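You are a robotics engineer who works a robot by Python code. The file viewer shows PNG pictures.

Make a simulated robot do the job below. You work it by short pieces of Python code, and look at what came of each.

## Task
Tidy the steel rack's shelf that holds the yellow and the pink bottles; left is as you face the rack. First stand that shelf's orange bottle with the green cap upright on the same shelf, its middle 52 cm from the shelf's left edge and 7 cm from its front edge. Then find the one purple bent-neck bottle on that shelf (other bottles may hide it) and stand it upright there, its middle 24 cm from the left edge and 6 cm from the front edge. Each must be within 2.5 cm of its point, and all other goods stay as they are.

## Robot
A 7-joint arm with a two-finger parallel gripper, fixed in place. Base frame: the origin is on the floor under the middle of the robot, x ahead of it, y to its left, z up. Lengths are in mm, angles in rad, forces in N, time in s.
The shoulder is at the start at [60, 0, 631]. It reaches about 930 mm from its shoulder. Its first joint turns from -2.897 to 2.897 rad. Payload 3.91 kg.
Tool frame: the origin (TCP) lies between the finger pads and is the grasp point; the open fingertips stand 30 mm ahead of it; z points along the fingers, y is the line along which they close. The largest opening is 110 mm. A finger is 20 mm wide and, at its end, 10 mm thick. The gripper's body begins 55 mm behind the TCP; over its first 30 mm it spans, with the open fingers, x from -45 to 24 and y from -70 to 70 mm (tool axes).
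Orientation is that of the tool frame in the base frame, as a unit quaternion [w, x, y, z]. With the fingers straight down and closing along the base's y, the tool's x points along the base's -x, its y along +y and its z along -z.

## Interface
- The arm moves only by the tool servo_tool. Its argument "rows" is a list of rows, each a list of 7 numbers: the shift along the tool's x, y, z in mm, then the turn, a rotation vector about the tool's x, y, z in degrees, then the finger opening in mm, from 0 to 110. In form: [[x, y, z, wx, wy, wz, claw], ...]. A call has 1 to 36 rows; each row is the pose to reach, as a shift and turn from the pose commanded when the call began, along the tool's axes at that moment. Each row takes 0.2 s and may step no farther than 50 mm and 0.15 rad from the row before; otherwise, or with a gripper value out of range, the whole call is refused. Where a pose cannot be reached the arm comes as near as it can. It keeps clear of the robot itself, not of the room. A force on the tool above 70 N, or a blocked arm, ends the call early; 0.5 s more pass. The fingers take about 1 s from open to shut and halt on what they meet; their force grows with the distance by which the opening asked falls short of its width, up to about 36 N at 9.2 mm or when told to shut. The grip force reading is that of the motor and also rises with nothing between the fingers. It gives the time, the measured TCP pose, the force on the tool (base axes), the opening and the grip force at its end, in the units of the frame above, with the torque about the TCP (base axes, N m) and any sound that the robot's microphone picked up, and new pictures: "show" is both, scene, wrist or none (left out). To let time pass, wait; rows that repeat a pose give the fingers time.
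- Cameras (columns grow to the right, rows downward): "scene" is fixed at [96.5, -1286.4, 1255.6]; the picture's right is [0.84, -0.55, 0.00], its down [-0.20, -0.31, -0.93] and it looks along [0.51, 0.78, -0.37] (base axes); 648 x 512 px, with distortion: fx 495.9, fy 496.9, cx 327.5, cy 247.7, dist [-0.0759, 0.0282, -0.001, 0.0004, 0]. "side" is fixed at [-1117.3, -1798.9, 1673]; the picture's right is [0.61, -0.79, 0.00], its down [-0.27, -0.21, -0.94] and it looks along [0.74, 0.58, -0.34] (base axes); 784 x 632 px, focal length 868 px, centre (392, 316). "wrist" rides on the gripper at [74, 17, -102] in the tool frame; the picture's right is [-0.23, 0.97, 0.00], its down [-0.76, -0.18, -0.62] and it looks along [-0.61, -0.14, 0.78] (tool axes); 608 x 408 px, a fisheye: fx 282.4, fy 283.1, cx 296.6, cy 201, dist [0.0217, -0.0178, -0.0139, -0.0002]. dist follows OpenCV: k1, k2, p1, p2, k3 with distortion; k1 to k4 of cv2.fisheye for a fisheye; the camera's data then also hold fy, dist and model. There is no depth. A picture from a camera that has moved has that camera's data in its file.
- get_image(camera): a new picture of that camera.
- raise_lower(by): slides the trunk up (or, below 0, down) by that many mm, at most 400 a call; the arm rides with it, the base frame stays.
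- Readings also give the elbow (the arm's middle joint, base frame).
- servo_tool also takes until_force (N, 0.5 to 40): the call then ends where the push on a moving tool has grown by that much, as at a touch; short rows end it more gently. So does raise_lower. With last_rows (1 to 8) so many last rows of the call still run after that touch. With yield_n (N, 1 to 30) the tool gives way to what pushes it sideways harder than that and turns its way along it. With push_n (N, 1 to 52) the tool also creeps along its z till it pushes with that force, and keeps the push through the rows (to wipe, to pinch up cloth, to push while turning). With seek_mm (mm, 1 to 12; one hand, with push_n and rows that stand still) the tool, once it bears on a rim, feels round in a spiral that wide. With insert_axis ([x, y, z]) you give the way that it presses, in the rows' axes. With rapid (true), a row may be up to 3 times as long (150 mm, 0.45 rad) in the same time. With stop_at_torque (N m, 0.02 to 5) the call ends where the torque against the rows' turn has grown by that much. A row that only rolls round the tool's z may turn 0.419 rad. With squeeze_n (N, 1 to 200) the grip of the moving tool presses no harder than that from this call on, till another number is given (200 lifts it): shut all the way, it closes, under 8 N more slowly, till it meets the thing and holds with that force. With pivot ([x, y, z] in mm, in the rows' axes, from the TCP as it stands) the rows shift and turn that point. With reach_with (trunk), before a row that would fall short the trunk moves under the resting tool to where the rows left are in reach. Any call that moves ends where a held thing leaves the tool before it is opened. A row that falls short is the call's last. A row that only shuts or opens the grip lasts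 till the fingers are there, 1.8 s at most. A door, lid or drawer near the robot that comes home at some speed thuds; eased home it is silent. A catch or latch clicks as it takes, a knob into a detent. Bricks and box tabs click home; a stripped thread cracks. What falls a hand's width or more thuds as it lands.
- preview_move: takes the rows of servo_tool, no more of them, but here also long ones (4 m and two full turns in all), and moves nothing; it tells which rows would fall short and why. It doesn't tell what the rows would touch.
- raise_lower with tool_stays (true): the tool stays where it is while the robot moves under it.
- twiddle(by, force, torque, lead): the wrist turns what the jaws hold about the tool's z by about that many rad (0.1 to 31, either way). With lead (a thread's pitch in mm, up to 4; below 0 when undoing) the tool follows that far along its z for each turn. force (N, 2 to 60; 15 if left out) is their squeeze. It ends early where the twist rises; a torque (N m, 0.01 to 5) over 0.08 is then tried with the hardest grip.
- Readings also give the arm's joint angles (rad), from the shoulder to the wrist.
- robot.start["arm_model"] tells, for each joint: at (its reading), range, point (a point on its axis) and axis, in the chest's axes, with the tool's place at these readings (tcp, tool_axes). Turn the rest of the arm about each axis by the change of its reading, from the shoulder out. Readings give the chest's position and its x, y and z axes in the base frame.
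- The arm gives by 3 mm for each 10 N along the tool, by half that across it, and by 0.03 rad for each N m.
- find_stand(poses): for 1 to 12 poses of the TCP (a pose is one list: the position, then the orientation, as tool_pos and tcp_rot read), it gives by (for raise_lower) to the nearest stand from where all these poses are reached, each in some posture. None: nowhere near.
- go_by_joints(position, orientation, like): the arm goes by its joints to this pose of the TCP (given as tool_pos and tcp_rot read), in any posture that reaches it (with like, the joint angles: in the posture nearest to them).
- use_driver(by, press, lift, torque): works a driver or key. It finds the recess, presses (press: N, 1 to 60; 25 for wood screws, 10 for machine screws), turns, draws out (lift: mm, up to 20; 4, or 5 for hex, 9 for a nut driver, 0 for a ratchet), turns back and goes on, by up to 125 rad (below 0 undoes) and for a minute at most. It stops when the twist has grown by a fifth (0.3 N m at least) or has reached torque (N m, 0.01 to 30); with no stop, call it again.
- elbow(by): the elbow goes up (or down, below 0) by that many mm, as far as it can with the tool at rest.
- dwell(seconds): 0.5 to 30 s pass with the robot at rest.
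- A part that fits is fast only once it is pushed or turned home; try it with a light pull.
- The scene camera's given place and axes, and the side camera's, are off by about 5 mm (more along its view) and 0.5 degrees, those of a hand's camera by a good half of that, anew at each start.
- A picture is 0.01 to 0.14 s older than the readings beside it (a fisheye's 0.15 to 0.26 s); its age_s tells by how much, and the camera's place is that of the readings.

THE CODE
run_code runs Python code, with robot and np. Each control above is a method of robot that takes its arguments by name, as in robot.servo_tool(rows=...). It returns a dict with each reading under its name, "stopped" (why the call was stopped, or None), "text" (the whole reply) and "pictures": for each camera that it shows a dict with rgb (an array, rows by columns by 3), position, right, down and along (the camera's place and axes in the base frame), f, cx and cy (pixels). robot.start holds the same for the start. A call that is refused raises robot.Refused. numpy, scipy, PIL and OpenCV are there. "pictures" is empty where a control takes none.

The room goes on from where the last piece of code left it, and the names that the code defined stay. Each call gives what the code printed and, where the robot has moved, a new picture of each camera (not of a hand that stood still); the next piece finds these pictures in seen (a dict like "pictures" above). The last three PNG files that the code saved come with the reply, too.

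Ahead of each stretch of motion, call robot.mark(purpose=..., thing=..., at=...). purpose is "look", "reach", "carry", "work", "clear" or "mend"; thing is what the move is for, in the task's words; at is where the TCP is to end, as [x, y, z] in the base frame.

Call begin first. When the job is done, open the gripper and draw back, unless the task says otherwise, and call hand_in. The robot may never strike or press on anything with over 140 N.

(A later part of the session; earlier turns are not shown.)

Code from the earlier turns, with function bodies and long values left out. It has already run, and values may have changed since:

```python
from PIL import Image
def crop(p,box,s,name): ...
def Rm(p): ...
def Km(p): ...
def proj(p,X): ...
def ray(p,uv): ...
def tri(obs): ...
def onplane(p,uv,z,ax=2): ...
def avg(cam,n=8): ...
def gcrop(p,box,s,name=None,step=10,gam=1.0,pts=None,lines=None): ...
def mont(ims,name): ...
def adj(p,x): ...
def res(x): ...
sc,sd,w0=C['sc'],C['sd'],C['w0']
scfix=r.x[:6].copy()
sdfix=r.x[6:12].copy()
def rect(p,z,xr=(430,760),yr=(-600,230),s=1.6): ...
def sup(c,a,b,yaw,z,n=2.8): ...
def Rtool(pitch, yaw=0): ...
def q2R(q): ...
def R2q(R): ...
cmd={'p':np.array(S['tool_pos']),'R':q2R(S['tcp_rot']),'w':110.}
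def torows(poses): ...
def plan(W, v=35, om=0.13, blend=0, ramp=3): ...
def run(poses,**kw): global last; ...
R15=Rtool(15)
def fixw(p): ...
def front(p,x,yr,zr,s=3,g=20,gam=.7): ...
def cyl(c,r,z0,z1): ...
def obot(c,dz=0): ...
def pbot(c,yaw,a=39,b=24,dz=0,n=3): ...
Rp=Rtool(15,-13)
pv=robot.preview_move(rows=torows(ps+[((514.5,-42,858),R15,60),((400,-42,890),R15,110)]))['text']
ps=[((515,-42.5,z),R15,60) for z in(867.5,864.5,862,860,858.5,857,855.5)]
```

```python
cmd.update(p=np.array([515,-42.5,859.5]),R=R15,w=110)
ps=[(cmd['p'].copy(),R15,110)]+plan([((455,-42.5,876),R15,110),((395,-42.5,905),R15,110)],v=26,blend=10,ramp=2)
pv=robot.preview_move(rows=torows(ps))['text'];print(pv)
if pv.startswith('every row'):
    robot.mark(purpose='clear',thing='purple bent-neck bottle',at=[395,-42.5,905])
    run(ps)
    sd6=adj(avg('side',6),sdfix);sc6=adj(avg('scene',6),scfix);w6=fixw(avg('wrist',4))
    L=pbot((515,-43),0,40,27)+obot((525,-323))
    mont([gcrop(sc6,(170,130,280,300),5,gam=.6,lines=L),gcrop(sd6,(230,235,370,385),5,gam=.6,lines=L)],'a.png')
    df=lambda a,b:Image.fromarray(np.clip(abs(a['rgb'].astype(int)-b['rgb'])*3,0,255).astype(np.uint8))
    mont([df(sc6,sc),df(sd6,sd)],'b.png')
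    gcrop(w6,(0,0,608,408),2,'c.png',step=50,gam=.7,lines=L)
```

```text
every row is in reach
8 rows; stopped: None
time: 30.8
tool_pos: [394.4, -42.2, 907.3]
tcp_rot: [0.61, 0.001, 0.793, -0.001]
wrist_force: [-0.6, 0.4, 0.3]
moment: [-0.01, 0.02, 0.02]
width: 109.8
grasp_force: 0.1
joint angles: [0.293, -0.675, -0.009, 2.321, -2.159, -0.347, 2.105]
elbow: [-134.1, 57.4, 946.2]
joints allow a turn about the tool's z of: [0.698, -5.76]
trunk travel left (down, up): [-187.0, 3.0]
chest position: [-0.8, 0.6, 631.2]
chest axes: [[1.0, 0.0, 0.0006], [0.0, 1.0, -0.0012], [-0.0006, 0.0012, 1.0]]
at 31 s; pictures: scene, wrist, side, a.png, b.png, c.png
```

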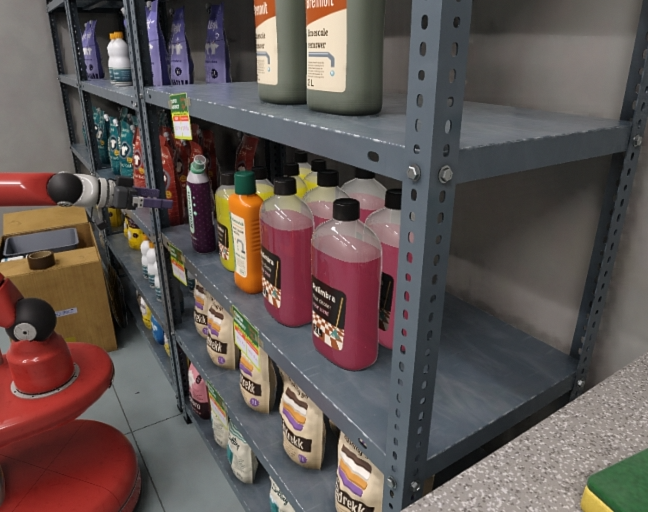

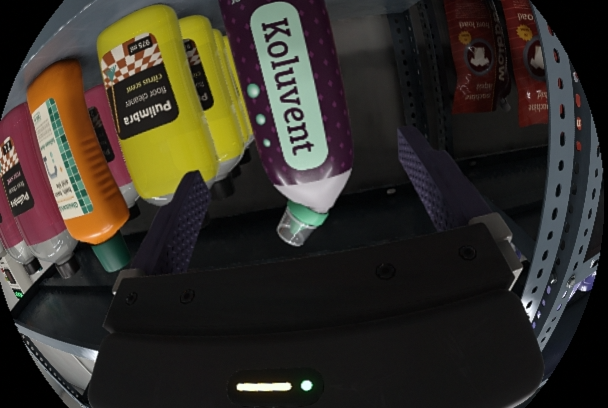

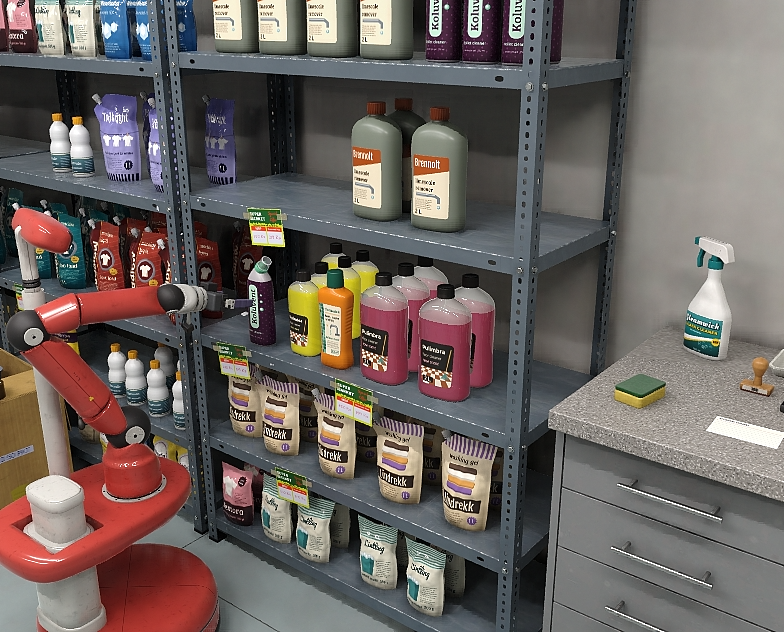

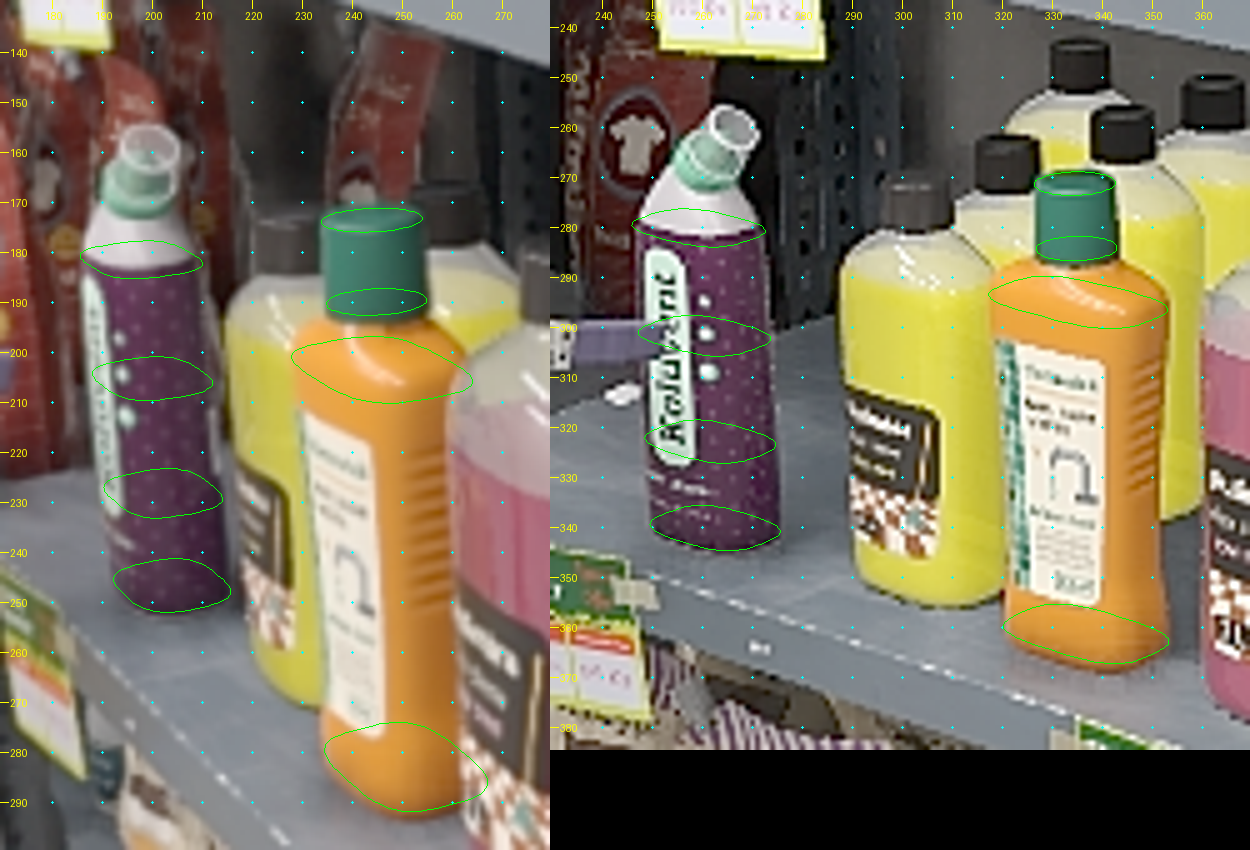

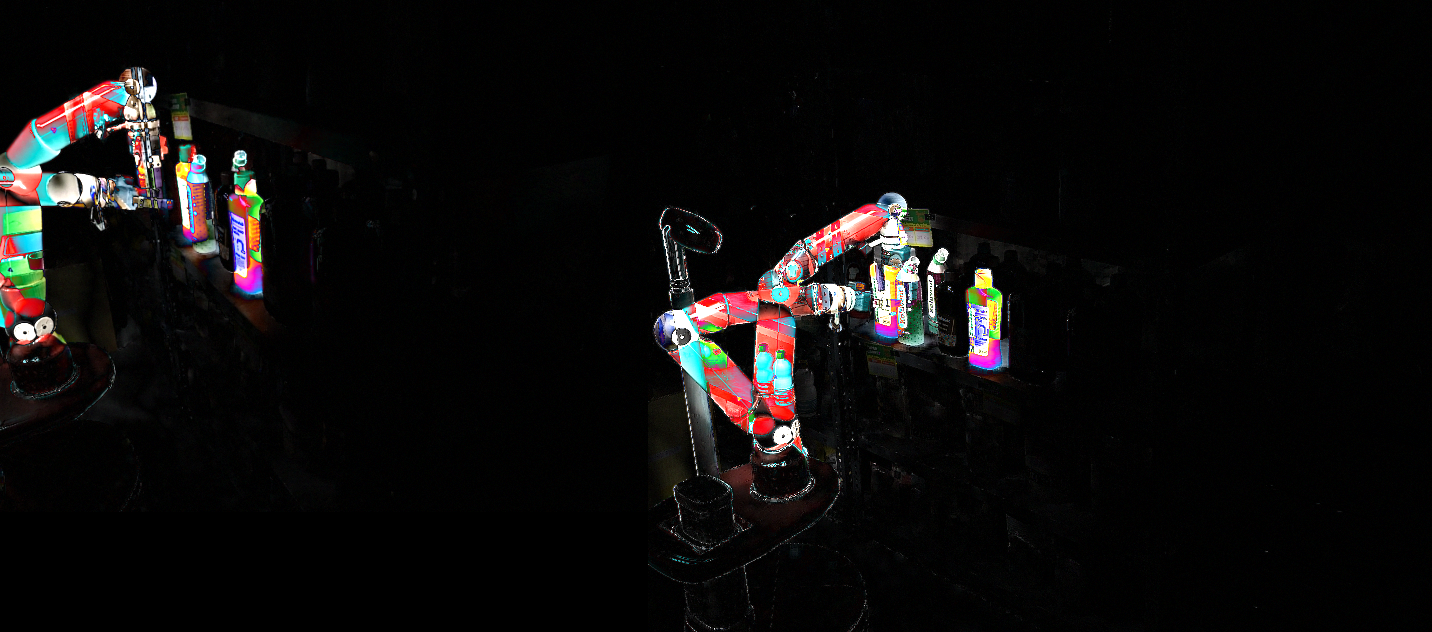

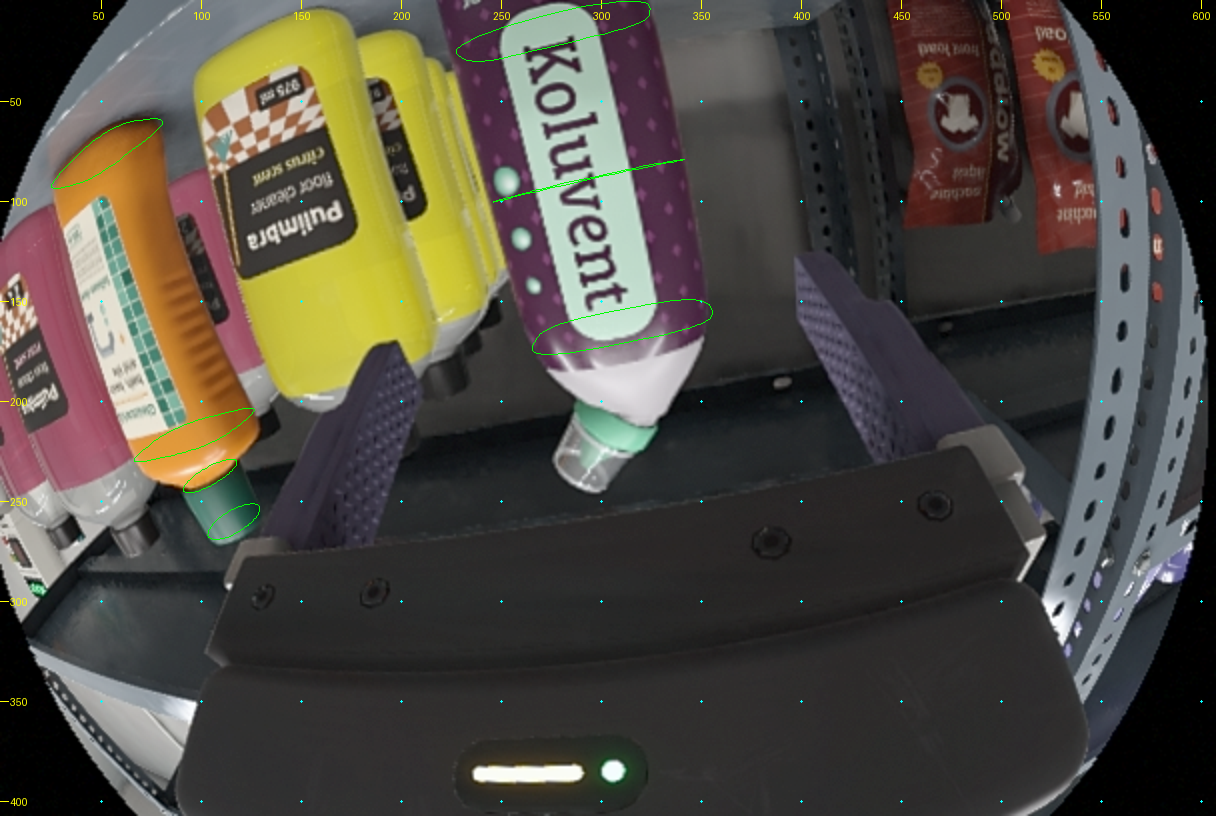

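Request:
hand_in()

```text
Handed in.
```

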